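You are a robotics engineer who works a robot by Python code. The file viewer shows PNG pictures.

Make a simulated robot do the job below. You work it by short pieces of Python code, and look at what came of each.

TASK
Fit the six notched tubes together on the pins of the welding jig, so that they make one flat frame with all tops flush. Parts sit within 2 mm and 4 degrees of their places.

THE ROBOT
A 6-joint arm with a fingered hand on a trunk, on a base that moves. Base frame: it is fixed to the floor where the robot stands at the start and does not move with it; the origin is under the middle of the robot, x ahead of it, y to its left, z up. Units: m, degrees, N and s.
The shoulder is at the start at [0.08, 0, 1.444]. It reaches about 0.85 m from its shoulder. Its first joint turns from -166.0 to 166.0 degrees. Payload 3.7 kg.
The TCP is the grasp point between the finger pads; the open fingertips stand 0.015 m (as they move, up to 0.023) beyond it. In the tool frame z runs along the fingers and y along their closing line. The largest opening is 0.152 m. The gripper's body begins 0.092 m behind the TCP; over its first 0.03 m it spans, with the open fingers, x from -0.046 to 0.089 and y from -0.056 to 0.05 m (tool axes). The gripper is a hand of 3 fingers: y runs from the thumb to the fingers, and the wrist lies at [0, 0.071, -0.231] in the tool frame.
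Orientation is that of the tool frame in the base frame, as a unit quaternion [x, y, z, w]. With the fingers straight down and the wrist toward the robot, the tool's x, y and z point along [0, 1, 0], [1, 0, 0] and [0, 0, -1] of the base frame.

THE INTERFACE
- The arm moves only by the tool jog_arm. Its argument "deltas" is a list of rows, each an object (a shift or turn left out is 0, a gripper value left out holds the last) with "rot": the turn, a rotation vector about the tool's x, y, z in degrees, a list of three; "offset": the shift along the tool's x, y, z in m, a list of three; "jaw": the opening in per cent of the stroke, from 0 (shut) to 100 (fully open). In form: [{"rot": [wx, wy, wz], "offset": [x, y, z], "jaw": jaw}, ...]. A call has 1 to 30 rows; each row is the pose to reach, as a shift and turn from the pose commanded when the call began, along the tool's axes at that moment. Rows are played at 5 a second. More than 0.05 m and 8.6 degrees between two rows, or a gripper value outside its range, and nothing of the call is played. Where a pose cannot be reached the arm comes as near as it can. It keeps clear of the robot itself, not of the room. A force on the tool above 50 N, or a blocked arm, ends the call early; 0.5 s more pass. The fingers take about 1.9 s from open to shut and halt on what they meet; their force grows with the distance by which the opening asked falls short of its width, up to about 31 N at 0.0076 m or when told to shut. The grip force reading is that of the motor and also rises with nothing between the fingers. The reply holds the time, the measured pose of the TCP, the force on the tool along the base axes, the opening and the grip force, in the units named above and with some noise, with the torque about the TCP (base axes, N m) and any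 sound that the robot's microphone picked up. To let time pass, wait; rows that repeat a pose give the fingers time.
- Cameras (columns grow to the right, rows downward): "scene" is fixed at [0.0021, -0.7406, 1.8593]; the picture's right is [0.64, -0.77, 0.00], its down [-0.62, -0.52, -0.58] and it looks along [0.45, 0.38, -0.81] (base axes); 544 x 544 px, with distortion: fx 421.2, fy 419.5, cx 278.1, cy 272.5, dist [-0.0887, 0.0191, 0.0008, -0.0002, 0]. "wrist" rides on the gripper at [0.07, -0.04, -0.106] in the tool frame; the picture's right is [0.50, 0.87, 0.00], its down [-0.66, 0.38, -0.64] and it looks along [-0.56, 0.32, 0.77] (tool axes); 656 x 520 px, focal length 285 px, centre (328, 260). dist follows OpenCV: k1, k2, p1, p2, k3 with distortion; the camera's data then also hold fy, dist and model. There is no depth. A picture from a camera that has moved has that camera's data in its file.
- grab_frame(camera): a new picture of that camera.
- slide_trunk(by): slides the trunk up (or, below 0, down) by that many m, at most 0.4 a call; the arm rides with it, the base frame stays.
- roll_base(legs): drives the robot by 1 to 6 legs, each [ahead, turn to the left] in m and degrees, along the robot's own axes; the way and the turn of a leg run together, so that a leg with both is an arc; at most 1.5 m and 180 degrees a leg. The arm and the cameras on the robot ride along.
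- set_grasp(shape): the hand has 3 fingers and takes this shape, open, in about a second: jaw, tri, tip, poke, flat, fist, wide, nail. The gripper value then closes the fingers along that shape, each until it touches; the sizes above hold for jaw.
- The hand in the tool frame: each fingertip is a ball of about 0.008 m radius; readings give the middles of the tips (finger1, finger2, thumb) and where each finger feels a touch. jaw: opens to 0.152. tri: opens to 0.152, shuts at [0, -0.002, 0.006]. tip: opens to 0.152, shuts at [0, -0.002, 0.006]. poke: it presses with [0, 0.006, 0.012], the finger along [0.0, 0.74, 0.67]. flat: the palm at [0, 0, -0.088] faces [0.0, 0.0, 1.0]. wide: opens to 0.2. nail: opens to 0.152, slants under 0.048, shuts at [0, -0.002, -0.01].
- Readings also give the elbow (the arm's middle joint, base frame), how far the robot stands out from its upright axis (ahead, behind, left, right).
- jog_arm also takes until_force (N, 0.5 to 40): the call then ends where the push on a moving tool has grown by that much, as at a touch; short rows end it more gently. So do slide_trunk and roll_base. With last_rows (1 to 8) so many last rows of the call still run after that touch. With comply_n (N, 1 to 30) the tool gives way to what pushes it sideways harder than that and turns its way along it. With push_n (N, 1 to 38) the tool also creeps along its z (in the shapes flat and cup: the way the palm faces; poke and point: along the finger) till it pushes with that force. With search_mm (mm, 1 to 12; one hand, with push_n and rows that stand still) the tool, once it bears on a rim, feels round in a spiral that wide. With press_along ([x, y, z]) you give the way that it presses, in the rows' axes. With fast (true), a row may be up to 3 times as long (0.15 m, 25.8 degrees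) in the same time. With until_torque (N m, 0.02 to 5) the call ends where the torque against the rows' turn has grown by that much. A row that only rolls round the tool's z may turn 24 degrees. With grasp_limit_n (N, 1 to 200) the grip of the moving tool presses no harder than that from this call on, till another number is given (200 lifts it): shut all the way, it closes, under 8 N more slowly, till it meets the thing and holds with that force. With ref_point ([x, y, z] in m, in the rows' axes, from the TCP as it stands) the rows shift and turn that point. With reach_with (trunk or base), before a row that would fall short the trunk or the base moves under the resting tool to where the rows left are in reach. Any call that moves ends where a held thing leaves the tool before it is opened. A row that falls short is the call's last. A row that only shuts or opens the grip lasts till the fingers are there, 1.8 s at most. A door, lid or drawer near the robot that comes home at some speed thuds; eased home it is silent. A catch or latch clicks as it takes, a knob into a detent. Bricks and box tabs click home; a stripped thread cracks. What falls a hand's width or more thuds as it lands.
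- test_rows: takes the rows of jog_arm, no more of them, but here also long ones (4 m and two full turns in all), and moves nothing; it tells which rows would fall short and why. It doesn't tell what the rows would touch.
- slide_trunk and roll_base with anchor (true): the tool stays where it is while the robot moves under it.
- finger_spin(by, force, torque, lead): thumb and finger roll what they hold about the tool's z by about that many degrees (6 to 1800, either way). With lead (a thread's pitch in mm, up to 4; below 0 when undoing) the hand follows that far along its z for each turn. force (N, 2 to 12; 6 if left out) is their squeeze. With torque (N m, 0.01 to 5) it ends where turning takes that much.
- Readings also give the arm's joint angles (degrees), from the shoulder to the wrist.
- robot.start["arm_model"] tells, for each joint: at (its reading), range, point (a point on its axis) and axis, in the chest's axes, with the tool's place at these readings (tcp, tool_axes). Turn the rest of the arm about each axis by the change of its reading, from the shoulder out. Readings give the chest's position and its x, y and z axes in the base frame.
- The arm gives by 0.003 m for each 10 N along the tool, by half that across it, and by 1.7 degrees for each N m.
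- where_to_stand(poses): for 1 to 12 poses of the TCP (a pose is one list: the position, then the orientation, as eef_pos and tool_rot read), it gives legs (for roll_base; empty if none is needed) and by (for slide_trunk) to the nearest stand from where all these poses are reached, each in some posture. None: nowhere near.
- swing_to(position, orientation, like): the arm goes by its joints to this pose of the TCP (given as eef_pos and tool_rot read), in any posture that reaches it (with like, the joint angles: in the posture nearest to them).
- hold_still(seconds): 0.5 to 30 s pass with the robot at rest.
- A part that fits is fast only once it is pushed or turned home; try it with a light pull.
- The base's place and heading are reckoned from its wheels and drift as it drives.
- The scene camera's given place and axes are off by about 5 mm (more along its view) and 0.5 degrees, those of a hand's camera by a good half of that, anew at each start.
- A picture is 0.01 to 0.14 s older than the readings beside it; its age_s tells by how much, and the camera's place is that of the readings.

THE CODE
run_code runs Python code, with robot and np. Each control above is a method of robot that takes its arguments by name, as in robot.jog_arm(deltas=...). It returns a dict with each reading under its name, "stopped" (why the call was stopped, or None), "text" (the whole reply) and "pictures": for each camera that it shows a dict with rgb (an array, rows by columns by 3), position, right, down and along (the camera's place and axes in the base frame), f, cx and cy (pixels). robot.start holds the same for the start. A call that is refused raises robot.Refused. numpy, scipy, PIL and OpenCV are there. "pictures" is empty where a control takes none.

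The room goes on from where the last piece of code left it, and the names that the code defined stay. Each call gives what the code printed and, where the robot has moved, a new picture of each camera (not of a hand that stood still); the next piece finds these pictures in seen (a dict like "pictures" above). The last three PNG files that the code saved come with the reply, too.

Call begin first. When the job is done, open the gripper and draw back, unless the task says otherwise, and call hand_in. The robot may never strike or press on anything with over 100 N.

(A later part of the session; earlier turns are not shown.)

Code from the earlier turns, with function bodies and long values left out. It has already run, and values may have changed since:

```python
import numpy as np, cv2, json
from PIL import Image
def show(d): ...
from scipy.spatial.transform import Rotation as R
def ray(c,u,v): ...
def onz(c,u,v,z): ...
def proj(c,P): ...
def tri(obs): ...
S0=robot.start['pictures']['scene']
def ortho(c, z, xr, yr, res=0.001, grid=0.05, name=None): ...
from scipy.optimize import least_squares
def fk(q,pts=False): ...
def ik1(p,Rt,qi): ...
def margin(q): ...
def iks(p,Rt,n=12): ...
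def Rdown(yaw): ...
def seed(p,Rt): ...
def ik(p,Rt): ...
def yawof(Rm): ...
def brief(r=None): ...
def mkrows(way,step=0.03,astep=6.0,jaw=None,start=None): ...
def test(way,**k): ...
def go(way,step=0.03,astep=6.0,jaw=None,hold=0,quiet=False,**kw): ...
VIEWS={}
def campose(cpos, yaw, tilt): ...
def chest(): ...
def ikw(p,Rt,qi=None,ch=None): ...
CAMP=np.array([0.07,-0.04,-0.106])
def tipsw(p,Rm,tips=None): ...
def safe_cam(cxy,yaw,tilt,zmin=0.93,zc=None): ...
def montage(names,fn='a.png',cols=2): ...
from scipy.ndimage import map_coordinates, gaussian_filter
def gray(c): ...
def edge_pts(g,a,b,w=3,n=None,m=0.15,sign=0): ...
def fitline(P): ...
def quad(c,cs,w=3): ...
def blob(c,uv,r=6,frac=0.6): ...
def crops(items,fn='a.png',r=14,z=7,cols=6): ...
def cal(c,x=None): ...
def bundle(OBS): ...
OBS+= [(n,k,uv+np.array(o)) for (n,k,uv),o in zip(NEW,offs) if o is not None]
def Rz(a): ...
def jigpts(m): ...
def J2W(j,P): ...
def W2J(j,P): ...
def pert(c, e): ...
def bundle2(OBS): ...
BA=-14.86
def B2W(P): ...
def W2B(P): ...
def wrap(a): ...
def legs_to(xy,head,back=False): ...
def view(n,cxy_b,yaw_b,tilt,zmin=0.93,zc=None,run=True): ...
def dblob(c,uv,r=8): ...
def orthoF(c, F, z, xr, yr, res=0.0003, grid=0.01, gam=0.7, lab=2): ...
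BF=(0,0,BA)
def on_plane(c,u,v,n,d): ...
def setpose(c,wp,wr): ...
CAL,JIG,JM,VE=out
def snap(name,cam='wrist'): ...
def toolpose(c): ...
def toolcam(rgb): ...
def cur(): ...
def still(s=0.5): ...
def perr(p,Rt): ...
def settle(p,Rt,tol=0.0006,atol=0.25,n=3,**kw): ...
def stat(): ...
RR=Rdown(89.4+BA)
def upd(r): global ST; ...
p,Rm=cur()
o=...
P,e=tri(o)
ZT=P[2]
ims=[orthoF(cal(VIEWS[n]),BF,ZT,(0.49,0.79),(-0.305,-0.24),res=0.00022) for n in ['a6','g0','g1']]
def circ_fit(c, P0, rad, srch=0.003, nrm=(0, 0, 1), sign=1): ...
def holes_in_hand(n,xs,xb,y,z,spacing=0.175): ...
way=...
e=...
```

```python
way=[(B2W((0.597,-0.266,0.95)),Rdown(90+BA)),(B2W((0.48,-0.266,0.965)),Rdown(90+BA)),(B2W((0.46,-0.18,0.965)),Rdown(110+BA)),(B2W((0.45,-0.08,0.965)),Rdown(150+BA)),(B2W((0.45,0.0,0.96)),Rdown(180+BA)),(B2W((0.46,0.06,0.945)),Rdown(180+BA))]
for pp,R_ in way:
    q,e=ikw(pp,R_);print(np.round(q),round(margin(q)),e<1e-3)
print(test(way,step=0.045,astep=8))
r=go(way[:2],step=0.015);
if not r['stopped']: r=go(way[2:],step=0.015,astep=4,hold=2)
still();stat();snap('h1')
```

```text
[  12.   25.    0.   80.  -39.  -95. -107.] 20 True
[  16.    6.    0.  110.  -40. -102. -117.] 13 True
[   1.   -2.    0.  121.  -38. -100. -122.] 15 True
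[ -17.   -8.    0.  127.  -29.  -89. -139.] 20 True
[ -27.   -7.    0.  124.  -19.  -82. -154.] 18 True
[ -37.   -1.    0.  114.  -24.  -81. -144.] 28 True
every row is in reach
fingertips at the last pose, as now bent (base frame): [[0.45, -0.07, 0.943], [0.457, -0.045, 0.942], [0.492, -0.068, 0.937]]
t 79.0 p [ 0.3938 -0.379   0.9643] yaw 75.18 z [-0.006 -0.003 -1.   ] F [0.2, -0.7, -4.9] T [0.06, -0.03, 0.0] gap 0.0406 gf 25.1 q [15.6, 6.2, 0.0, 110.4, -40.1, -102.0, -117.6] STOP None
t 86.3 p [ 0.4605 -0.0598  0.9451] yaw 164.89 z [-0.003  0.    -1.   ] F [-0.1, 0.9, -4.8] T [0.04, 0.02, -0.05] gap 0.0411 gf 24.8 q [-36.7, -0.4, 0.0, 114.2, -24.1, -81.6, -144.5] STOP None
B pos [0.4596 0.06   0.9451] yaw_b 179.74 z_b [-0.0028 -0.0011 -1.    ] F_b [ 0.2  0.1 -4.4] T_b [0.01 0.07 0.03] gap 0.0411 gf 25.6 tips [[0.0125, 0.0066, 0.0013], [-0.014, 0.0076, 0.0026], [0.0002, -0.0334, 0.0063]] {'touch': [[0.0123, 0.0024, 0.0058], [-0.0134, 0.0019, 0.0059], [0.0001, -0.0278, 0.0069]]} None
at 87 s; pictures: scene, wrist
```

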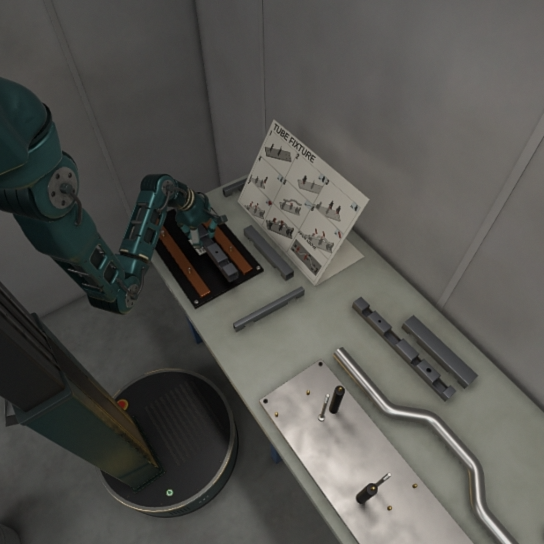

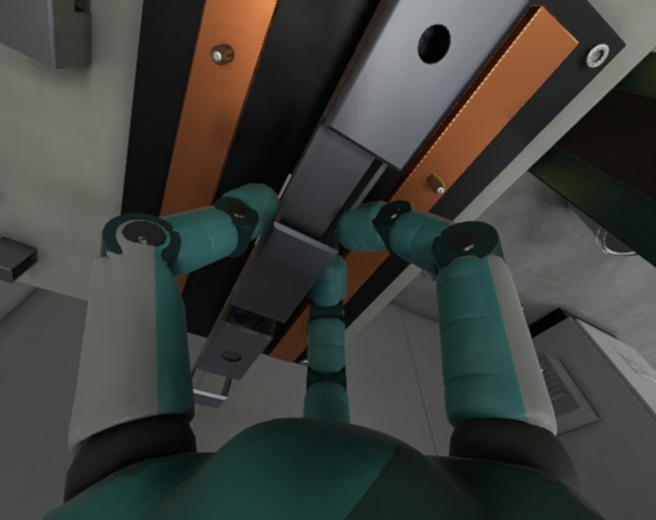

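```python
def samp(im,P): return np.stack([map_coordinates(im[...,k],[P[...,1],P[...,0]],order=1,mode='nearest') for k in range(3)],-1)
def rect_edges(x0,x1,y0,y1,z,kind,zb=None):
    # list of (A,B,outward normal,kind)
    return [(np.array([x1,y0,z]),np.array([x1,y1,z]),np.array([1.,0,0]),kind,zb),(np.array([x0,y0,z]),np.array([x0,y1,z]),np.array([-1.,0,0]),kind,zb),
            (np.array([x0,y1,z]),np.array([x1,y1,z]),np.array([0,1.,0]),kind,zb),(np.array([x0,y0,z]),np.array([x1,y0,z]),np.array([0,-1.,0]),kind,zb)]
def jig_edges(g):
    la,lb,lz,sx,sw,sl,sz,pa,pb,pz,tz=g
    return rect_edges(-la,la,-lb,lb,lz,'lab',lz)+rect_edges(sx-sw,sx+sw,-sl,sl,sz,'strip')+rect_edges(-sx-sw,-sx+sw,-sl,sl,sz,'strip')+rect_edges(-pa,pa,-pb,pb,pz,'plate',tz)
def find_edges(c,T,edges,w=4,ds=0.004):
    # T: function part->camera's frame. returns (edge idx, t, use_bottom, measured px, normal px)
    im=c['rgb'].astype(float);out=[];s=np.arange(-w-3,w+3.01,0.25)
    for i,(A,B,N,kind,zb) in enumerate(edges):
        face=(c['position']-T(A))@(T(A+N)-T(A))>0
        if face and zb is None: continue
        if face: A=np.r_[A[:2],zb];B=np.r_[B[:2],zb]
        L=np.linalg.norm(B-A);m=min(0.2,0.003/L);ts=np.linspace(m,1-m,max(3,int(L/ds)));P=A+ts[:,None]*(B-A)
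        Pw=T(P);ok=(Pw-c['position'])@c['along']>0.03
        uv=proj(c,Pw);d=proj(c,T(P+(B-A)/L*0.001))-uv;d/=np.linalg.norm(d,axis=1)[:,None];nn=np.stack([-d[:,1],d[:,0]],1)
        nn*=np.sign(np.sum((proj(c,T(P+N*0.001))-uv)*nn,1))[:,None]
        for t,u,n_,d_,o in zip(ts,uv,nn,d,ok):
            if not o or u[0]<8 or u[0]>647 or u[1]<8 or u[1]>511: continue
            Q=u+s[:,None]*n_;v=(samp(im,Q)+samp(im,Q+d_)+samp(im,Q-d_))/3
            if kind=='strip': f=v[:,0]
            elif kind=='plate': f=-v.mean(1)
            else: f=v.mean(1)
            gr=-np.gradient(gaussian_filter(f,1.5));gr=np.abs(gr) if kind=='any' else gr
            k=12+np.argmax(gr[12:-12]);a,b=v[k-11:k-7].mean(0),v[k+8:k+12].mean(0)
            if k<=12 or k>=len(s)-13: continue
            teal=lambda x:(x[1]>x[0]*1.3 and x[1]>30)
            if teal(a) or teal(b): continue
            if kind=='strip' and not(a[0]>1.6*a[2] and a[0]>60 and b[0]<1.3*b[2]+8 and b.mean()<0.6*a[0]): continue
            if kind=='lab' and not(a.mean()>100 and b.mean()<0.5*a.mean()): continue
            if kind=='plate' and not(a.mean()<55 and b.mean()>95 and b[1]>=b[2]): continue
            if kind=='any' and gr[k]<1.0: continue
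            ww=np.clip(gr[k-6:k+7]-0.4*gr[k],0,None);out.append((i,t,face,u+n_*(s[k-6:k+7]@ww/ww.sum()),n_))
    return out
def edge_res(c,T,edges,M):
    if not M: return np.zeros(0)
    P=np.array([edges[i][0]+t*(edges[i][1]-edges[i][0]) for i,t,*_ in M])
    for k,(i,t,face,*_) in enumerate(M):
        if face: P[k,2]=edges[i][4]
    return np.sum((proj(c,T(P))-np.array([m[3] for m in M]))*np.array([m[4] for m in M]),1)
JG=np.array([0.0144,0.0354,0.8618,0.07,0.0145,0.172,0.866,0.113,0.188,0.8615,0.8505])
vs=list(VE);x=np.r_[CAL,JIG,JG,JM[3:],np.ravel([VE[n] for n in vs])]
def unpack(x):
    E=x[29:].reshape(-1,6);return x[7:10],x[10:21],np.r_[x[10:13],x[21:29]],E,{n:pert(cal(VIEWS[n],x[:7]),E[i]) for i,n in enumerate(vs)}
for w in (7,3,2):
    j,g,m,E,cs=unpack(x);Ms={n:find_edges(cs[n],lambda P:J2W(j,P),jig_edges(g),w,0.006) for n in vs}
    def f(x):
        j,g,m,E,cs=unpack(x);ed=jig_edges(g);d=jigpts(m)
        return np.concatenate([0.5*edge_res(cs[n],lambda P:J2W(j,P),ed,Ms[n]) for n in vs]+[proj(cs[n],J2W(j,d[k]))[0]-uv for n,k,uv in OBS if k[0]!='l']+[0.3*x[:3]/0.003,0.3*x[3:6]/0.006,[0.3*x[6]/0.002],0.3*E[:,:3].ravel()/0.0004,0.3*E[:,3:].ravel()/0.0012,[0.3*(g[9]-g[2]+0.0003)/0.0003]])
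    s=least_squares(f,x,loss='soft_l1',f_scale=0.3,x_scale='jac',max_nfev=15);x=s.x
    print(w,{n:len(Ms[n]) for n in vs},np.sqrt(np.mean(s.fun**2)),np.median(np.abs(s.fun)))
j,g,m,E,cs=unpack(x);print('cal',x[:3]*1000,np.degrees(x[3:6]),x[6]);print(j,g,m);print(np.round(E[:,:3]*1000,1).tolist())
XF=x
```

```text
7 {'j1': 199, 'j2': 250, 'j3': 178, 'j4': 162, 'k1': 174, 'k2': 213, 'k3': 185, 'k4': 212, 'v1': 298} 0.15118488933229163 0.08203074628498874
3 {'j1': 209, 'j2': 259, 'j3': 180, 'j4': 164, 'k1': 177, 'k2': 219, 'k3': 186, 'k4': 216, 'v1': 305} 0.1344935703789778 0.07765961005286097
2 {'j1': 209, 'j2': 259, 'j3': 180, 'j4': 163, 'k1': 178, 'k2': 218, 'k3': 186, 'k4': 217, 'v1': 304} 0.13170286897015543 0.07800292513991937
cal [ 0.4816 -0.1987 -2.883 ] [ 0.0405 -0.1158  0.129 ] -0.00018202443242099916
[  0.4781  -0.0164 -14.7471] [0.0145 0.0355 0.8624 0.0701 0.0151 0.175  0.8717 0.1148 0.19   0.8608 0.8507] [ 0.0145  0.0355  0.8624  0.1034  0.1784  0.8645  0.0701  0.0917 -0.0834  0.8894  0.8895]
[[0.2, 0.2, 0.6], [-0.1, -0.4, 0.1], [-0.5, 0.1, -0.3], [0.1, -0.1, -0.6], [0.0, -0.1, 0.1], [-0.3, 0.4, 0.1], [0.5, -0.1, -0.2], [0.1, 0.3, 0.2], [-0.1, -0.6, -0.1]]
at 87 s; pictures: none, as the robot has not moved
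```

```python
CAL=XF[:7].copy();JIG=j.copy();JG=g.copy();JM=m.copy();JP=jigpts(JM);JE=jig_edges(JG)
def locate(n,j0,ws=(8,3,2),ed=None,dz=False):
    c=cal(VIEWS[n]);ed=ed or JE;x=np.r_[j0[:3],0.]
    TT=lambda x:(lambda P:J2W(x,P)+[0,0,x[3]])
    for w in ws:
        M=find_edges(c,TT(x),ed,w)
        s=least_squares(lambda x:np.r_[edge_res(c,TT(x),ed,M),x[3]/0.0005],x,loss='soft_l1',f_scale=0.4,x_scale='jac');x=s.x
    cov=np.linalg.inv(s.jac.T@s.jac)
    print(n,'n',len(M),'med %.2f'%np.median(np.abs(s.fun)),'centre_b',W2B(x[:2]),'ang %.2f'%(x[2]-BA),'dz %.4f'%x[3],'sd',np.round(np.sqrt(np.diag(cov))*[1000,1000,1,1000],2))
    return x
js=[locate('h1',JIG)]
go([(B2W((0.50,0.14,0.935)),Rdown(180+BA))],step=0.015,hold=2);still();snap('h2');js.append(locate('h2',js[0]))
go([(B2W((0.523,0.108,0.925)),Rdown(180+BA))],step=0.015,hold=2);still();snap('h3');js.append(locate('h3',js[0]))
for n in ('g1','h3'): HS,HB=holes_in_hand(n,0.081,-0.093,-0.014,-0.0125)
montage(['h2','h3'])
```

```text
h1 n 189 med 0.19 centre_b [0.4682 0.1075] ang 0.27 dz -0.0001 sd [0.09 0.27 0.06 0.14]
t 89.1 p [0.5184 0.007  0.9341] yaw 165.37 z [ 0.001 -0.002 -1.   ] F [0.1, 0.1, -5.1] T [0.0, 0.08, 0.02] gap 0.0411 gf 24.9 q [-42.7, 12.4, 0.0, 95.4, -27.5, -78.3, -137.1] STOP None
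h2 n 103 med 0.24 centre_b [0.4682 0.1082] ang 0.31 dz -0.0001 sd [0.18 0.34 0.1  0.23]
t 91.1 p [ 0.5335 -0.0303  0.9247] yaw 165.37 z [ 0.001 -0.002 -1.   ] F [-0.2, 0.4, -5.4] T [0.06, 0.04, -0.02] gap 0.0411 gf 24.9 q [-36.2, 11.8, 0.0, 94.1, -24.5, -73.9, -142.0] STOP None
h3 n 113 med 0.09 centre_b [0.4673 0.1079] ang 0.38 dz 0.0003 sd [0.34 0.3  0.09 0.37]
g1 raw [ 0.0818 -0.0139 -0.0125] [-0.0949 -0.0139 -0.0125] r 0.0043 0.0062 score 11.0 4.1 scaled [ 0.0817 -0.0142 -0.0134] [-0.0933 -0.0142 -0.0134]
h3 raw [ 0.0818 -0.0134 -0.0125] [-0.0942 -0.0135 -0.0125] r 0.0042 0.0062 score 12.4 3.4 scaled [ 0.0817 -0.0136 -0.013 ] [-0.0933 -0.0137 -0.013 ]
at 92 s; pictures: scene, wrist, a.png
```

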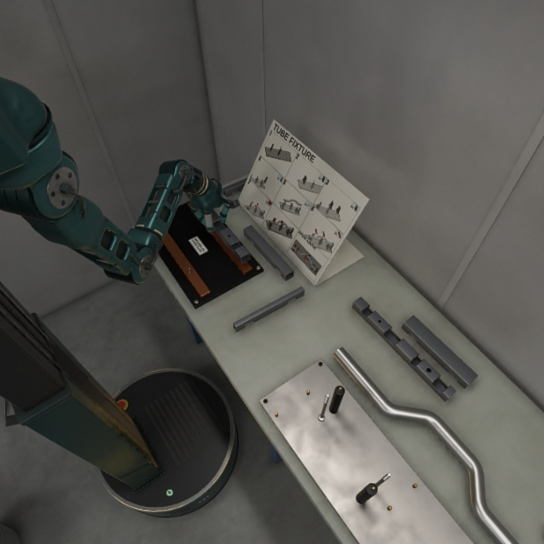

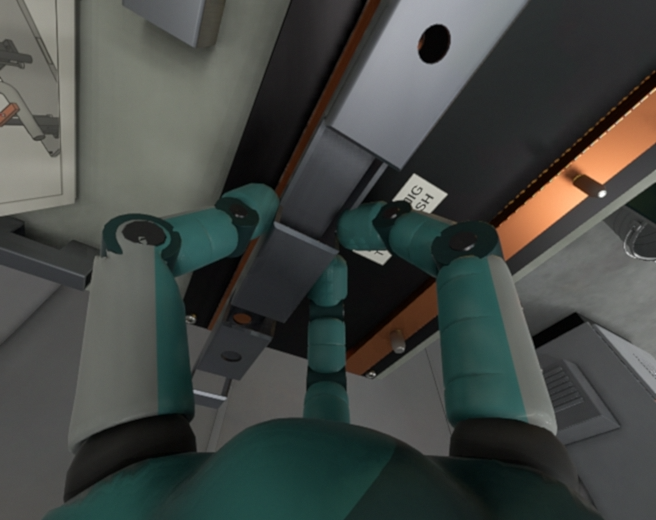

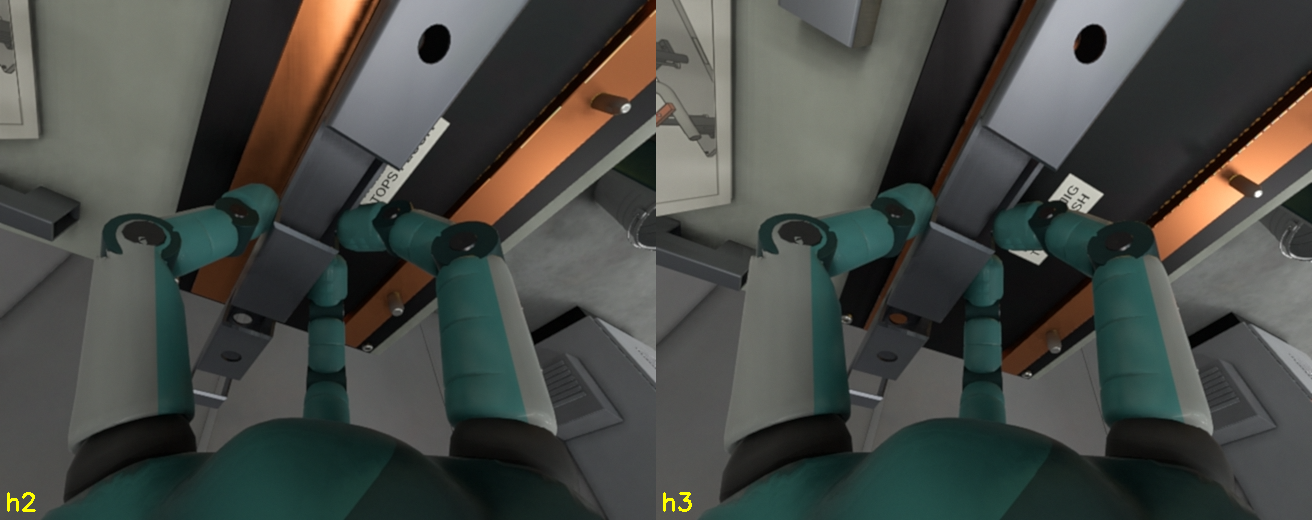

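```python
JIG=np.mean(js,0)[:3];print(JIG)
def rail_target(HS,HB,sx,z,J=None):
    J=JIG if J is None else J
    ps=J2W(J,[sx*JM[6],JM[8],0]);pb=J2W(J,[sx*JM[6],JM[7],0])
    R0=Rdown(0);d=R0@(HB-HS);yaw=np.degrees(np.arctan2(*(pb-ps)[1::-1])-np.arctan2(d[1],d[0]));Rt=Rdown(yaw)
    p=(ps+pb)/2-Rt@((HS+HB)/2);p[2]=z;return p,Rt
pt,Rt=rail_target(HS,HB,1,0.911);print(W2B(pt),yawof(Rt)-BA)
go([(pt,Rt)],step=0.004,hold=2);settle(pt,Rt,tol=0.0005,atol=0.2);still();stat();snap('h4');j4=locate('h4',JIG)
p,Rm=toolpose(VIEWS['h4']);print('holes in jig frame',W2J(j4,p+Rm@HS),W2J(j4,p+Rm@HB),'pins',JP['pFR'],JP['pFL'])
```

```text
[  0.4799  -0.0157 -14.5415]
[0.5244 0.1066 0.911 ] 180.35105794447708
t 93.3 p [ 0.5331 -0.0318  0.9111] yaw 165.37 z [-0.002 -0.001 -1.   ] F [0.0, 0.8, -4.5] T [0.05, 0.07, 0.0] gap 0.0411 gf 24.9 q [-36.0, 11.3, 0.0, 91.8, -24.6, -71.4, -141.0] STOP None
settle err mm [-0.3 -0.1 -0.7] deg [-0.31 -0.14  0.18] F [0.0, 0.2, -5.6]
B pos [0.5247 0.1068 0.9117] yaw_b 180.17 z_b [-0.0024  0.0055 -1.    ] F_b [-0.3 -0.2 -4.7] T_b [-0.    0.05 -0.01] gap 0.0411 gf 25.3 tips [[0.0126, 0.0089, 0.0018], [-0.014, 0.0076, 0.0026], [0.0002, -0.0334, 0.0063]] {'touch': [[0.0121, 0.0017, 0.0059], [-0.0131, 0.0022, 0.006], [-0.0002, -0.0271, 0.0059]]} None
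h4 n 77 med 0.07 centre_b [0.4681 0.1077] ang 0.39 dz 0.0003 sd [0.38 0.31 0.12 0.4 ]
holes in jig frame [ 0.0698 -0.0832  0.9243] [0.0706 0.0918 0.9252] pins [ 0.0701 -0.0834  0.8895] [0.0701 0.0917 0.8894]
at 97 s; pictures: scene, wrist
```

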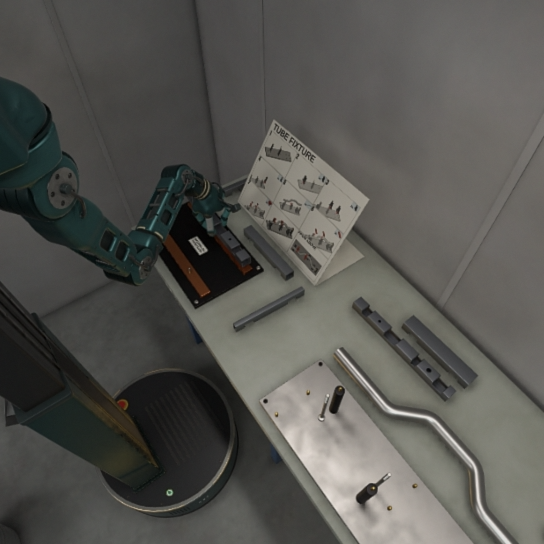

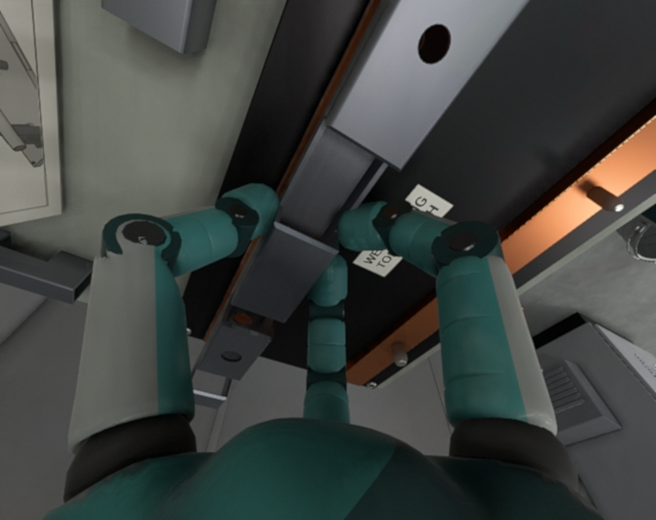

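```python
def down(z,f=5,step=0.002,**kw):
    p,Rm=cur();n=int(np.ceil((p[2]-z)/step));d=Rm.T@np.array([0,0,z-p[2]])
    rows=[{'offset':[float(x) for x in d*k/n]} for k in range(1,n+1)]
    r=upd(robot.jog_arm(deltas=rows,until_force=f,**kw));stat();return r
r=down(0.899,5,0.0015);still();stat()
```

```text
B pos [0.525  0.1068 0.8978] yaw_b 180.20 z_b [-0.0029  0.0045 -1.    ] F_b [-0.   0.1 -5.5] T_b [-0.01  0.06 -0.04] gap 0.0399 gf 25.2 tips [[0.0109, 0.0063, 0.0016], [-0.0105, 0.0055, 0.0007], [0.0002, -0.0335, 0.0065]] {'touch': [[0.0111, 0.0011, 0.0067], [-0.0113, 0.0016, 0.0062], [0.0001, -0.0286, 0.0061]]} None
B pos [0.5251 0.1069 0.8979] yaw_b 180.21 z_b [-0.0022  0.0053 -1.    ] F_b [-0.6 -0.2 -5.1] T_b [0.02 0.09 0.01] gap 0.0398 gf 25.7 tips [[0.0109, 0.0063, 0.0016], [-0.0105, 0.0055, 0.0007], [0.0002, -0.0335, 0.0065]] {'touch': [[0.011, 0.0012, 0.0079], [-0.0115, 0.001, 0.0061], [-0.0002, -0.0289, 0.0054]]} None
at 100 s; pictures: scene, wrist
```

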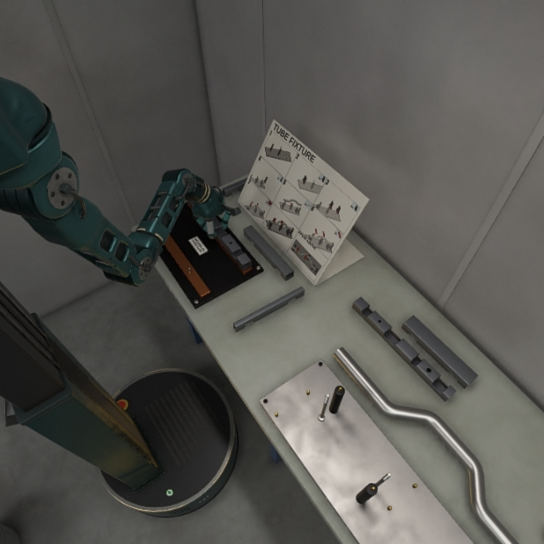

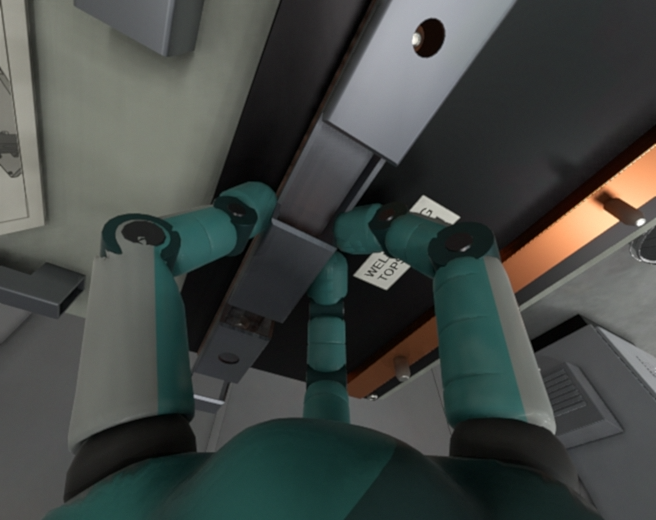

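```python
r=down(0.884,7,0.0015);still();stat()
```

```text
B pos [0.5232 0.1069 0.889 ] yaw_b 180.25 z_b [ 0.0022  0.003  -1.    ] F_b [-2.3  1.2 -1.8] T_b [-0.01 -0.07  0.  ] gap 0.0401 gf 24.7 tips [[0.0107, 0.0058, -0.0002], [-0.0105, 0.0055, 0.0007], [0.0002, -0.0335, 0.0065]] {'touch': [[0.0098, 0.0016, 0.0071], [-0.0114, 0.0011, 0.0065], [0.0004, -0.029, 0.0063]]} stopped in row 10: the force on the tool changed by as much as was asked; the commanded pose now lies on the row's line, as far along as the tool got
B pos [0.5232 0.1069 0.889 ] yaw_b 180.24 z_b [ 0.002   0.0031 -1.    ] F_b [-2.5  0.5 -2. ] T_b [-0.05 -0.03 -0.03] gap 0.0401 gf 24.4 tips [[0.0107, 0.0058, -0.0002], [-0.0105, 0.0055, 0.0007], [0.0002, -0.0335, 0.0065]] {'touch': [[0.0106, 0.0005, 0.0066], [-0.0113, 0.0003, 0.0059], [-0.001, -0.0292, 0.0062]]} None
at 103 s; pictures: scene, wrist
```

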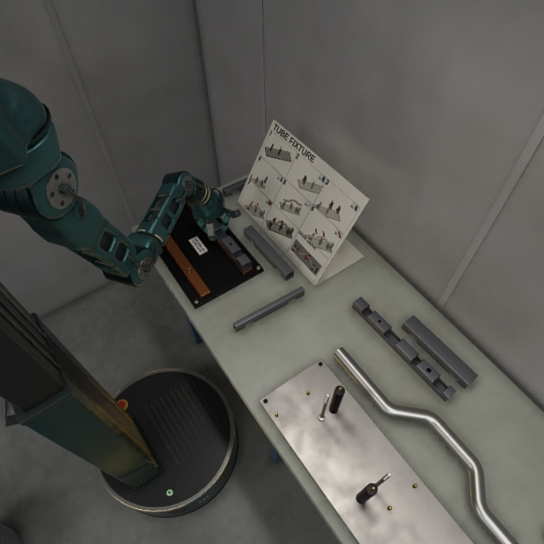

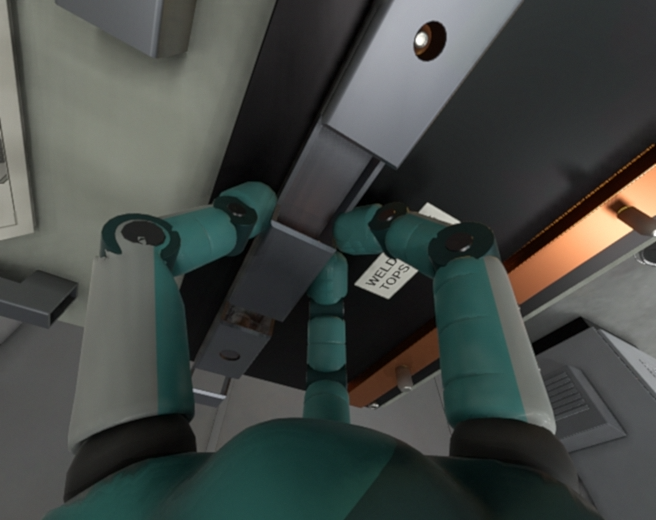

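```python
r=upd(robot.jog_arm(deltas=[{'jaw':40}]*3));stat()
p,Rm=cur();go([(p+[0,0,0.05],Rm)],step=0.01);
r=upd(robot.jog_arm(deltas=[{'jaw':100}]*2))
view('r1',(0.50,0.09),175,25,0.94)
view('r2',(0.52,0.03),140,15,0.94)
montage(['r1','r2'])
```

```text
B pos [0.5232 0.1071 0.8891] yaw_b 180.19 z_b [ 0.0016  0.0051 -1.    ] F_b [-0.9 -0.1 -0.6] T_b [-0.04 -0.02  0.  ] gap 0.0609 gf 0.1 tips [[0.0328, 0.019, 0.0058], [-0.0344, 0.0202, 0.0065], [-0.0004, -0.039, 0.0057]] {} None
t 106.8 p [ 0.5345 -0.031   0.9382] yaw 165.37 z [-0.002 -0.001 -1.   ] F [0.0, 0.8, 0.1] T [0.02, 0.01, 0.02] gap 0.0608 gf 0.0 q [-35.9, 12.1, 0.0, 96.7, -23.8, -76.6, -143.4] STOP None
r1 tcp_b [0.4884 0.1158 0.9897] [ -55.   17.    0.   94.  -55.  -93. -139.] 22 True tips_b [[0.44, 0.048, 1.002], [0.458, 0.182, 0.948], [0.572, 0.109, 1.002]]
t 110.2 p [ 0.5016 -0.0148  0.9895] yaw 162.53 z [ 0.079 -0.412 -0.908] F [0.0, 0.2, -0.8] T [0.01, -0.01, 0.02] gap 0.1516 gf 0.0 q [-55.0, 16.3, 0.0, 93.6, -54.9, -92.8, -138.0] STOP None
r2 tcp_b [0.5291 0.0796 0.9764] [ -41.   25.    0.   81.  -51. -105. -116.] 10 True tips_b [[0.451, 0.05, 0.982], [0.543, 0.158, 0.948], [0.593, 0.025, 0.981]]
t 112.7 p [ 0.5307 -0.0585  0.9757] yaw 125.53 z [-0.114 -0.239 -0.964] F [0.2, -0.6, -0.3] T [0.01, 0.0, 0.02] gap 0.1516 gf 0.0 q [-41.3, 25.6, 0.0, 80.2, -51.1, -105.0, -115.8] STOP None
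at 113 s; pictures: scene, wrist, a.png
```

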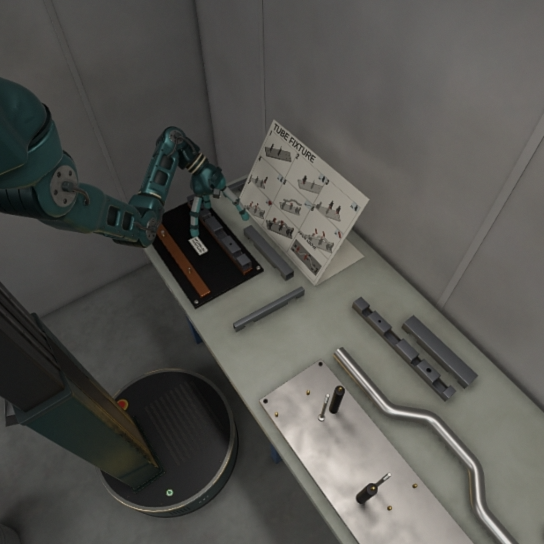

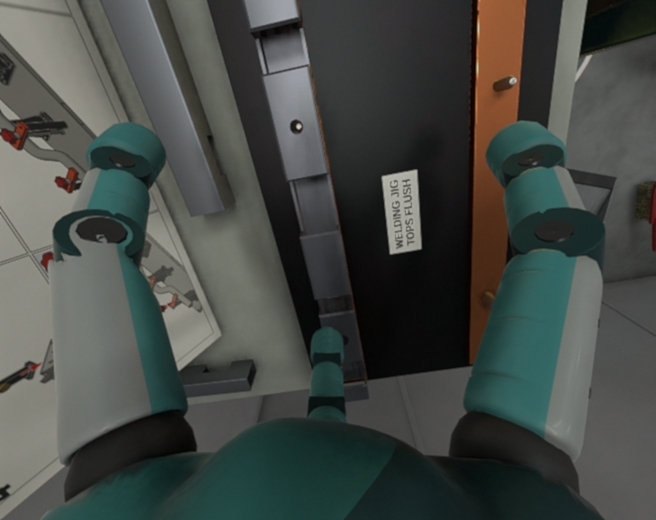

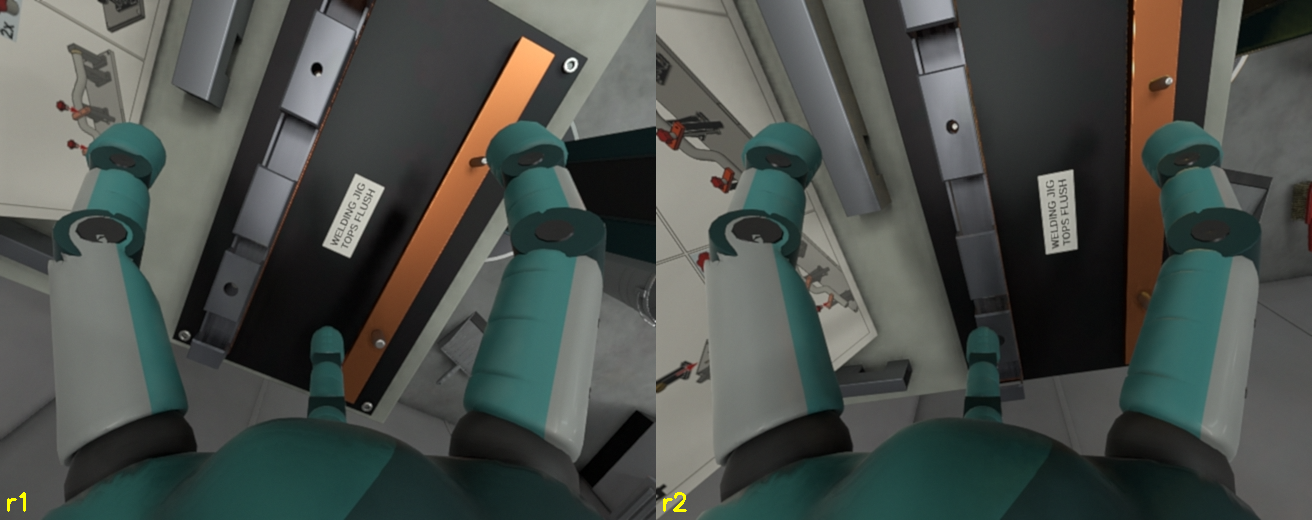

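```python
JV={}
for n in ('r1','r2'): JV[n]=locate(n,JIG)
def jcam(n):
    # camera expressed in a frame whose X is the jig's Y (rail direction)
    return cal(VIEWS[n]),(JV[n][0],JV[n][1],JV[n][2]+90)
Image.fromarray(np.vstack([orthoF(*jcam(n),0.9015+JV[n][3],(-0.19,0.19),(-0.10,-0.04),res=0.00028) for n in ('r1','r2')])).save('a.png')
for n in ('r1','r2'):
    c=cal(VIEWS[n]);print([W2J(JV[n],circ_fit(c,J2W(JV[n],[0.07,y,0.9015]),r)[0]) for y,r in ((-0.0834,0.0042),(0.0917,0.0062))])
S=seen['scene']
for nm,uv in {'B small':(379.5,321),'B big':(428.7,370),'A small':(282.5,323.7),'A big':(334.7,292.5),'c3 a':(413.5,315.5),'c3 b':(477.5,376),'c3 c':(402,326),'postA':(340,391),'postAb':(334,411),'postB':(372,490),'postBb':(361,500)}.items(): print(nm,W2B(onz(S0,*uv,0.88)))
```

```text
r1 n 225 med 0.08 centre_b [0.4676 0.107 ] ang 0.34 dz 0.0005 sd [0.1  0.17 0.06 0.19]
r2 n 102 med 0.10 centre_b [0.4673 0.1075] ang 0.24 dz -0.0001 sd [0.15 0.25 0.09 0.24]
[array([ 0.0708, -0.0834,  0.9015]), array([0.0706, 0.0926, 0.9015])]
[array([ 0.07  , -0.0828,  0.9015]), array([0.0693, 0.0927, 0.9015])]
B small [ 0.7255 -0.4246  0.88  ]
B big [ 0.7308 -0.5997  0.88  ]
A small [ 0.5101 -0.2824  0.88  ]
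A big [ 0.6855 -0.2855  0.88  ]
c3 a [ 0.8126 -0.4657  0.88  ]
c3 b [ 0.8194 -0.6838  0.88  ]
c3 c [ 0.7642 -0.4706  0.88  ]
postA [ 0.5161 -0.5118  0.88  ]
postAb [ 0.4736 -0.5413  0.88  ]
postB [ 0.4313 -0.7222  0.88  ]
postBb [ 0.3994 -0.7233  0.88  ]
at 113 s; pictures: a.png
```

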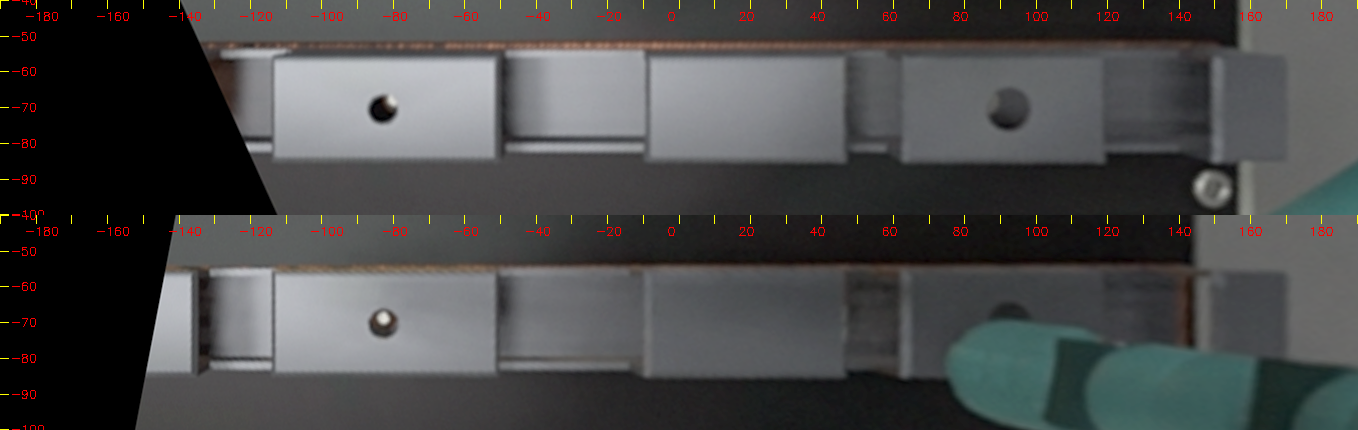

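```python
def stand(bx,by,hb,cz):
    return (np.r_[B2W((bx,by)),cz],Rz(hb+BA))
def chk(ch,items):
    for nm,pb,yb in items:
        q,e=ikw(B2W(pb),Rdown(yb+BA),ch=ch);_,_,pts=fk(q,True);pts=W2B(pts@ch[1].T+ch[0])
        print('  ',nm,np.round(q),round(margin(q)),'OK' if e<1e-3 else 'NO %.3f'%e,'elbow',pts[3].round(2),'wrist',pts[5].round(2))
for cz in (1.39,1.34,1.28,1.22):
    print(cz);chk(stand(0.085,-0.34,0,cz),[('pickB',(0.725,-0.496,0.866),180),('liftB',(0.725,-0.496,0.93),180),('midB',(0.6,-0.38,0.95),225),('putB',(0.58,-0.28,0.866),270),('pick3',(0.79,-0.565,0.866),180),('lift3',(0.79,-0.565,0.91),180)])
print(W2B(onz(S0,12,530,0)),W2B(onz(S0,12,530,0.3)))
for nm,a,b in [('postA',(340,390),(333,412)),('postB',(372,489),(360,501))]:
    f=onz(S0,*b,0.868);o,d=ray(S0,*a);t=((f-o)[:2]@d[:2])/(d[:2]@d[:2]);print(nm,W2B(f),W2B(o+t*d))
```

```text
1.39
   pickB [ 18.  43.   0.  40.  16. -45. 155.] 17 OK elbow [ 0.41 -0.42  1.16] wrist [ 0.65 -0.5   1.1 ]
   liftB [ 18.  41.   0.  58.  13. -61. 160.] 12 OK elbow [ 0.4  -0.42  1.15] wrist [ 0.65 -0.5   1.16]
   midB [ 13.  20.   0.  99.  33. -95. 132.] 20 OK elbow [ 0.31 -0.37  1.08] wrist [ 0.55 -0.43  1.18]
   putB [  1.  20.   0.  80.  41. -99.  96.] 16 OK elbow [ 0.32 -0.34  1.08] wrist [ 0.58 -0.35  1.1 ]
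   pick3 [ 22.  56.   0.  13.  29. -27. 137.] 11 NO 0.046 elbow [ 0.45 -0.45  1.23] wrist [ 0.66 -0.54  1.1 ]
   lift3 [ 22.  60.   0.  13.  25. -32. 142.] 11 NO 0.031 elbow [ 0.46 -0.46  1.25] wrist [ 0.68 -0.55  1.14]
1.34
   pickB [ 18.  41.   0.  55.  13. -58. 159.] 13 OK elbow [ 0.4  -0.42  1.1 ] wrist [ 0.65 -0.5   1.1 ]
   liftB [ 18.  42.   0.  67.  12. -70. 162.] 10 OK elbow [ 0.41 -0.42  1.11] wrist [ 0.65 -0.5   1.16]
   midB [  13.   24.    0.  105.   34. -103.  138.] 12 OK elbow [ 0.33 -0.38  1.04] wrist [ 0.55 -0.43  1.18]
   putB [   1.   22.    0.   89.   42. -107.  103.] 8 OK elbow [ 0.32 -0.34  1.04] wrist [ 0.58 -0.35  1.1 ]
   pick3 [ 22.  61.   0.  13.  25. -33. 142.] 11 NO 0.029 elbow [ 0.46 -0.46  1.2 ] wrist [ 0.68 -0.55  1.1 ]
   lift3 [ 22.  65.   0.  13.  22. -39. 146.] 11 NO 0.017 elbow [ 0.47 -0.46  1.23] wrist [ 0.7  -0.55  1.14]
1.28
   pickB [ 18.  42.   0.  66.  12. -70. 162.] 10 OK elbow [ 0.41 -0.42  1.05] wrist [ 0.65 -0.5   1.1 ]
   liftB [ 18.  45.   0.  73.  11. -80. 164.] 8 OK elbow [ 0.42 -0.42  1.07] wrist [ 0.65 -0.5   1.16]
   midB [  13.   30.    0.  110.   36. -112.  144.] 3 OK elbow [ 0.36 -0.39  1.  ] wrist [ 0.55 -0.43  1.18]
   putB [   1.   25.    0.   98.   45. -115.  111.] 0 OK elbow [ 0.34 -0.34  0.99] wrist [ 0.58 -0.35  1.1 ]
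   pick3 [ 22.  67.   0.  13.  21. -41. 147.] 11 NO 0.013 elbow [ 0.47 -0.46  1.18] wrist [ 0.7  -0.56  1.1 ]
   lift3 [ 22.  71.   0.  13.  19. -47. 150.] 11 NO 0.005 elbow [ 0.47 -0.47  1.2 ] wrist [ 0.71 -0.56  1.14]
1.22
   pickB [ 18.  45.   0.  73.  11. -80. 164.] 8 OK elbow [ 0.42 -0.42  1.  ] wrist [ 0.65 -0.5   1.1 ]
   liftB [ 18.  50.   0.  77.  11. -89. 166.] 6 OK elbow [ 0.44 -0.43  1.03] wrist [ 0.65 -0.5   1.16]
   midB [  14.   35.    0.  113.   40. -115.  150.] 0 NO 0.018 elbow [ 0.38 -0.4   0.96] wrist [ 0.54 -0.44  1.17]
   putB [   2.   27.    0.  105.   49. -115.  120.] 0 NO 0.030 elbow [ 0.35 -0.35  0.93] wrist [ 0.57 -0.35  1.08]
   pick3 [ 22.  72.   0.  13.  19. -49. 150.] 11 NO 0.003 elbow [ 0.48 -0.47  1.15] wrist [ 0.72 -0.56  1.1 ]
   lift3 [ 22.  71.   0.  26.  16. -60. 155.] 17 OK elbow [ 0.47 -0.47  1.14] wrist [ 0.72 -0.57  1.14]
[-0.6192 -0.045   0.    ] [-0.4883 -0.1531  0.3   ]
postA [ 0.4736 -0.5396  0.868 ] [ 0.4728 -0.5383  1.0152]
postB [ 0.3989 -0.7236  0.868 ] [ 0.399  -0.7199  1.0169]
at 113 s; pictures: none, as the robot has not moved
```

```python
def baseB():
    cp,cR=chest();return np.r_[W2B(cp)[:2],wrap(np.degrees(np.arctan2(cR[1,0],cR[0,0]))-BA)]
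upd(robot.jog_arm(deltas=[{'jaw':40}]))
pp=B2W((0.50,-0.08,1.10));RR=Rdown(135+BA);print(ikw(pp,RR))
go([(cur()[0]+[0,0,0.04],cur()[1]),(pp,RR)])
print(baseB())
def zigzag(tx,ty,a=45):
    # back off diagonally, then come forward diagonally to (tx,ty) in bench axes; ends facing the bench
    x,y,h=baseB();sg=-np.sign(ty-y);d1=-np.array([np.cos(np.radians(a)),sg*np.sin(np.radians(a))]);d2=np.array([np.cos(np.radians(a)),-sg*np.sin(np.radians(a))])
    l=np.linalg.solve(np.stack([d1,d2],1),np.array([tx-x,ty-y]))
    return [[0,float(sg*a-h)],[float(-l[0]),0],[0,float(-2*sg*a)],[float(l[1]),0],[0,float(sg*a)]]
legs=zigzag(0.08,-0.355);print(legs)
r=upd(robot.roll_base(legs=legs[:3]));print(baseB(),r['stopped']);stat()
```

```text
(array([ -15.9242,   13.6391,    0.    ,  132.71  ,  -40.562 , -115.    , -145.9448]), np.float64(0.015351748839277974))
t 117.4 p [ 0.4836 -0.1658  1.0725] yaw 122.00 z [-0.034 -0.064 -0.997] F [-0.4, -0.5, -0.3] T [0.01, 0.0, 0.01] gap 0.0608 gf 0.1 q [-24.2, 16.6, 0.0, 122.0, -45.5, -115.3, -140.8] STOP None
[ 0.0862 -0.1219  2.0397]
[[0, 42.96026501047044], [-0.16926466840130971, 0], [0, -90.0], [0.16044560653806983, 0], [0, 45.0]]
[ -0.0369  -0.2445 -43.0393] None
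B pos [ 0.322  -0.4854  1.0724] yaw_b 91.84 z_b [-0.0588 -0.0425 -0.9974] F_b [-0.6  0.9 -1.2] T_b [0.02 0.01 0.02] gap 0.0608 gf 0.2 tips [[0.0331, 0.0186, 0.0058], [-0.0328, 0.0189, 0.0059], [-0.0002, -0.0397, 0.0059]] {} None
at 124 s; pictures: scene, wrist
```

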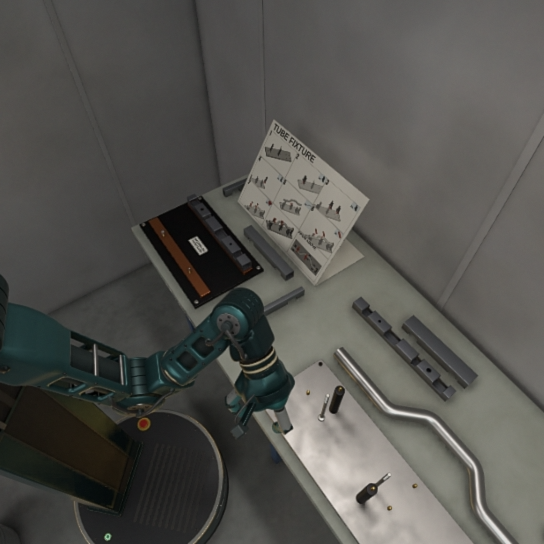

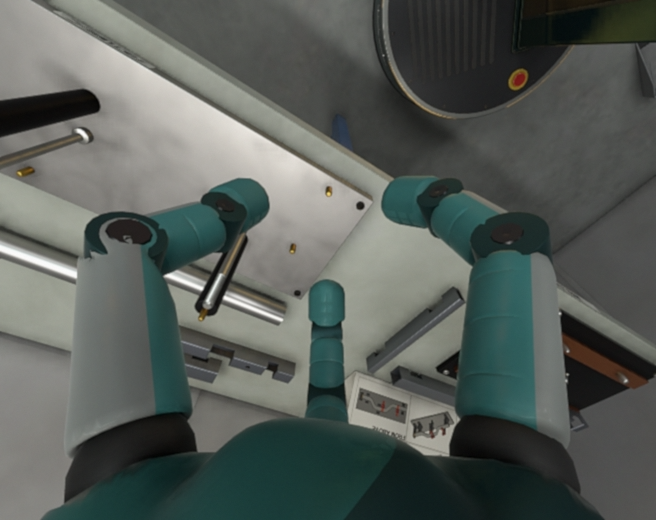

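```python
c=cal(snap('b1'))
print('post top',[(W2B(P),e) for P,e in [tri([(c,201,319),(S0,340.5,390)])]])
print('rod top',[(W2B(P),e) for P,e in [tri([(c,207,306),(S0,328,395)])]])
print('leg foot',W2B(onz(c,339,114,0)),W2B(onz(c,333,118,0)),W2B(onz(c,347,117,0)))
print('base rim',[np.linalg.norm(onz(c,*uv,0.25)[:2]-chest()[0][:2]) for uv in [(385,60),(450,117),(375,10)]])
```

```text
post top [(array([ 0.4776, -0.5286,  1.0108]), [array([-8.3, -6.9]), array([-1.9, -4.2])])]
rod top [(array([ 0.4454, -0.527 ,  1.0232]), [array([-6.7, -5.9]), array([-1.4, -3.3])])]
leg foot [ 0.3958 -0.3955  0.    ] [ 0.4192 -0.4074  0.    ] [ 0.3886 -0.3643  0.    ]
base rim [np.float64(0.2704775352921735), np.float64(0.26042963053352136), np.float64(0.2799792689083719)]
at 124 s; pictures: none, as the robot has not moved
```

```python
def arc(da,dz=0,n=None):
    # turn the hand about the first joint's axis
    cp,cR=chest();o=cp+cR@[0.08,0,0];p,Rm=cur();n=n or max(1,int(abs(da)/5));way=[]
    for k in range(1,n+1):
        Q=Rz(da*k/n);way.append((o+Q@(p-o)+[0,0,dz*k/n],Q@Rm))
    return go(way,step=0.045,astep=8)
upd(robot.slide_trunk(by=0.03));arc(25);stat()
x,y,h=baseB();d=np.array([0.078-x,-0.355-y]);a=np.degrees(np.arctan2(d[1],d[0]));print(a-h,np.linalg.norm(d))
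r=upd(robot.roll_base(legs=[[float(np.linalg.norm(d)),0]]));print(baseB(),r['stopped']);stat()
arc(-45);
r=upd(robot.roll_base(legs=[[0,float(-baseB()[2])]]));print(baseB(),r['stopped']);stat()
```

```text
t 127.1 p [ 0.2721 -0.4244  1.1026] yaw 101.91 z [-0.055 -0.054 -0.997] F [0.1, -0.6, 0.0] T [-0.01, -0.02, -0.01] gap 0.0608 gf 0.1 q [-49.4, 16.3, 0.0, 122.4, -45.9, -115.4, -140.9] STOP None
B pos [ 0.3709 -0.3399  1.1022] yaw_b 116.77 z_b [-0.039  -0.0652 -0.9971] F_b [ 0.3 -0.6  0. ] T_b [-0.   -0.02 -0.01] gap 0.0608 gf 0.1 tips [[0.0331, 0.0186, 0.0058], [-0.0328, 0.0189, 0.0059], [-0.0002, -0.0397, 0.0059]] {} None
-0.4724962938448485 0.15929884346849824
[  0.0769  -0.3507 -42.7483] None
B pos [ 0.4857 -0.4457  1.1029] yaw_b 117.13 z_b [-0.0344 -0.0637 -0.9974] F_b [0.4 0.4 0. ] T_b [-0.01 -0.01  0.03] gap 0.0608 gf 0.2 tips [[0.0331, 0.0186, 0.0058], [-0.0328, 0.0189, 0.0059], [-0.0002, -0.0397, 0.0059]] {} None
t 131.1 p [ 0.1707 -0.7523  1.1001] yaw 57.41 z [-0.074 -0.003 -0.997] F [-0.6, -1.5, -0.6] T [0.01, -0.02, -0.03] gap 0.0608 gf 0.1 q [-4.1, 16.1, 0.0, 122.5, -45.4, -115.0, -140.7] STOP None
[ 0.0805 -0.3544 -0.3826] None
B pos [ 0.5067 -0.4116  1.1015] yaw_b 114.60 z_b [-0.0378 -0.0608 -0.9974] F_b [0.4 0.3 0.2] T_b [ 0.01  0.02 -0.02] gap 0.0608 gf 0.0 tips [[0.0331, 0.0186, 0.0058], [-0.0328, 0.0189, 0.0059], [-0.0002, -0.0397, 0.0059]] {} None
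at 134 s; pictures: scene, wrist
```

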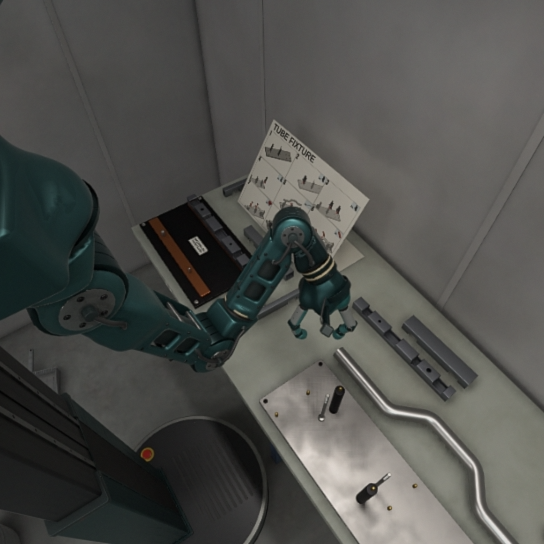

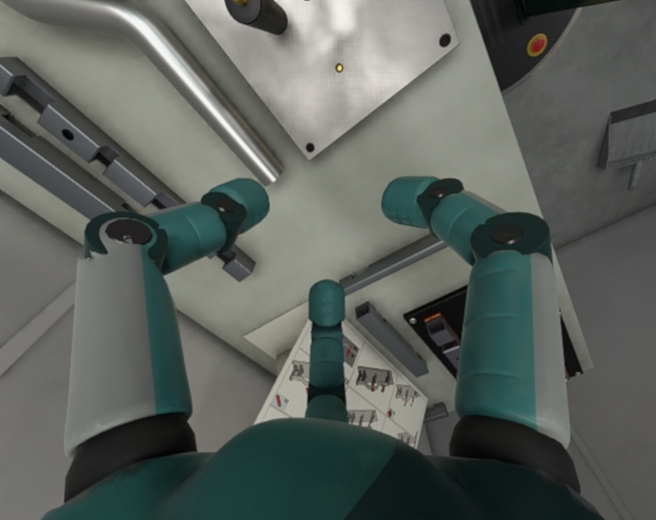

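```python
def sim_swing(qa,qb,n=9):
    cp,cR=chest()
    for t in np.linspace(0,1,n):
        q=qa+(qb-qa)*t;p,Rm,pts=fk(q,True);p=cR@p+cp;Rm=cR@Rm
        print('%.2f tcp'%t,W2B(p).round(3),'cam',W2B(p+Rm@CAMP).round(2),'z',W2B(Rm[:,2]).round(2),'wrist',W2B(cR@pts[5]+cp).round(2))
pa=B2W((0.54,-0.30,1.06));Ra=Rdown(150+BA);qa,e=ikw(pa,Ra);print(qa,e)
pb=B2W((0.56,-0.32,1.06));Rb=Rdown(225+BA);qb,e=ikw(pb,Rb);print(qb,e)
sim_swing(qa,qb)
```

```text
[ -16.1674   12.6063    0.      117.7663  -27.8029  -98.9025 -146.4563] 2.5178732280725554e-12
[  2.1157  15.3825   0.     113.5597  28.6035 -98.2713 144.5878] 2.491511976927177e-13
0.00 tcp [ 0.54 -0.3   1.06] cam [ 0.54 -0.38  1.17] z [-0.  0. -1.] wrist [ 0.48 -0.26  1.29]
0.12 tcp [ 0.579 -0.247  1.071] cam [ 0.52 -0.35  1.13] z [ 0.24  0.37 -0.9 ] wrist [ 0.48 -0.28  1.29]
0.25 tcp [ 0.628 -0.227  1.103] cam [ 0.52 -0.31  1.11] z [ 0.54  0.53 -0.66] wrist [ 0.49 -0.29  1.29]
0.38 tcp [ 0.67  -0.244  1.135] cam [ 0.54 -0.26  1.12] z [ 0.8   0.42 -0.42] wrist [ 0.49 -0.3   1.29]
0.50 tcp [ 0.692 -0.29   1.149] cam [ 0.57 -0.24  1.15] z [ 0.94  0.13 -0.32] wrist [ 0.5  -0.32  1.29]
0.62 tcp [ 0.687 -0.339  1.136] cam [ 0.61 -0.24  1.17] z [ 0.89 -0.19 -0.42] wrist [ 0.5  -0.33  1.29]
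0.75 tcp [ 0.655 -0.367  1.103] cam [ 0.64 -0.27  1.19] z [ 0.66 -0.37 -0.65] wrist [ 0.51 -0.34  1.29]
0.88 tcp [ 0.608 -0.36   1.071] cam [ 0.65 -0.31  1.19] z [ 0.33 -0.3  -0.9 ] wrist [ 0.51 -0.36  1.29]
1.00 tcp [ 0.56 -0.32  1.06] cam [ 0.64 -0.34  1.17] z [-0.  0. -1.] wrist [ 0.51 -0.37  1.29]
at 134 s; pictures: none, as the robot has not moved
```

```python
def swing(pb,Rb,qb):
    r=upd(robot.swing_to(position=[float(x) for x in pb],orientation=[float(x) for x in R.from_matrix(Rb).as_quat()],like=[float(x) for x in qb]));brief();return r
go([(pa,Ra)]);swing(pb,Rb,qb)
upd(robot.slide_trunk(by=float(1.39-chest()[0][2])));stat()
upd(robot.jog_arm(deltas=[{'jaw':100}]))
view('b2',(0.73,-0.49),235,15,0.95,run=False)
view('b3',(0.77,-0.53),235,22,0.95,run=False)
```

```text
t 135.2 p [ 0.449  -0.4282  1.0612] yaw 135.18 z [-0.001 -0.003 -1.   ] F [0.8, 0.9, -0.1] T [0.01, -0.01, 0.0] gap 0.0608 gf 0.0 q [-16.1, 13.1, 0.0, 117.1, -27.9, -98.8, -146.5] STOP None
t 141.1 p [ 0.4591 -0.4539  1.0592] yaw -149.90 z [ 0.002 -0.001 -1.   ] F [0.2, -1.0, 0.7] T [0.0, -0.01, 0.02] gap 0.0608 gf 0.2 q [2.3, 15.3, 0.0, 113.4, 28.6, -98.1, 144.3] STOP None
B pos [ 0.5598 -0.3204  0.9771] yaw_b 225.08 z_b [ 0.0027 -0.0021 -1.    ] F_b [0.3 1.2 0.2] T_b [-0.01 -0.   -0.03] gap 0.0608 gf 0.1 tips [[0.0331, 0.0186, 0.0058], [-0.0328, 0.0189, 0.0059], [-0.0002, -0.0397, 0.0059]] {} None
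b2 tcp_b [ 0.6798 -0.4852  0.9853] [ 23.  32.   0.  84.  44. -91. 107.] 24 True tips_b [[0.716, -0.562, 0.991], [0.6, -0.478, 0.958], [0.729, -0.416, 0.991]]
b3 tcp_b [ 0.7351 -0.5266  0.9949] [ 26.  39.   0.  69.  48. -82.  96.] 33 True tips_b [[0.77, -0.603, 1.006], [0.659, -0.519, 0.958], [0.784, -0.457, 1.006]]
at 144 s; pictures: scene, wrist
```

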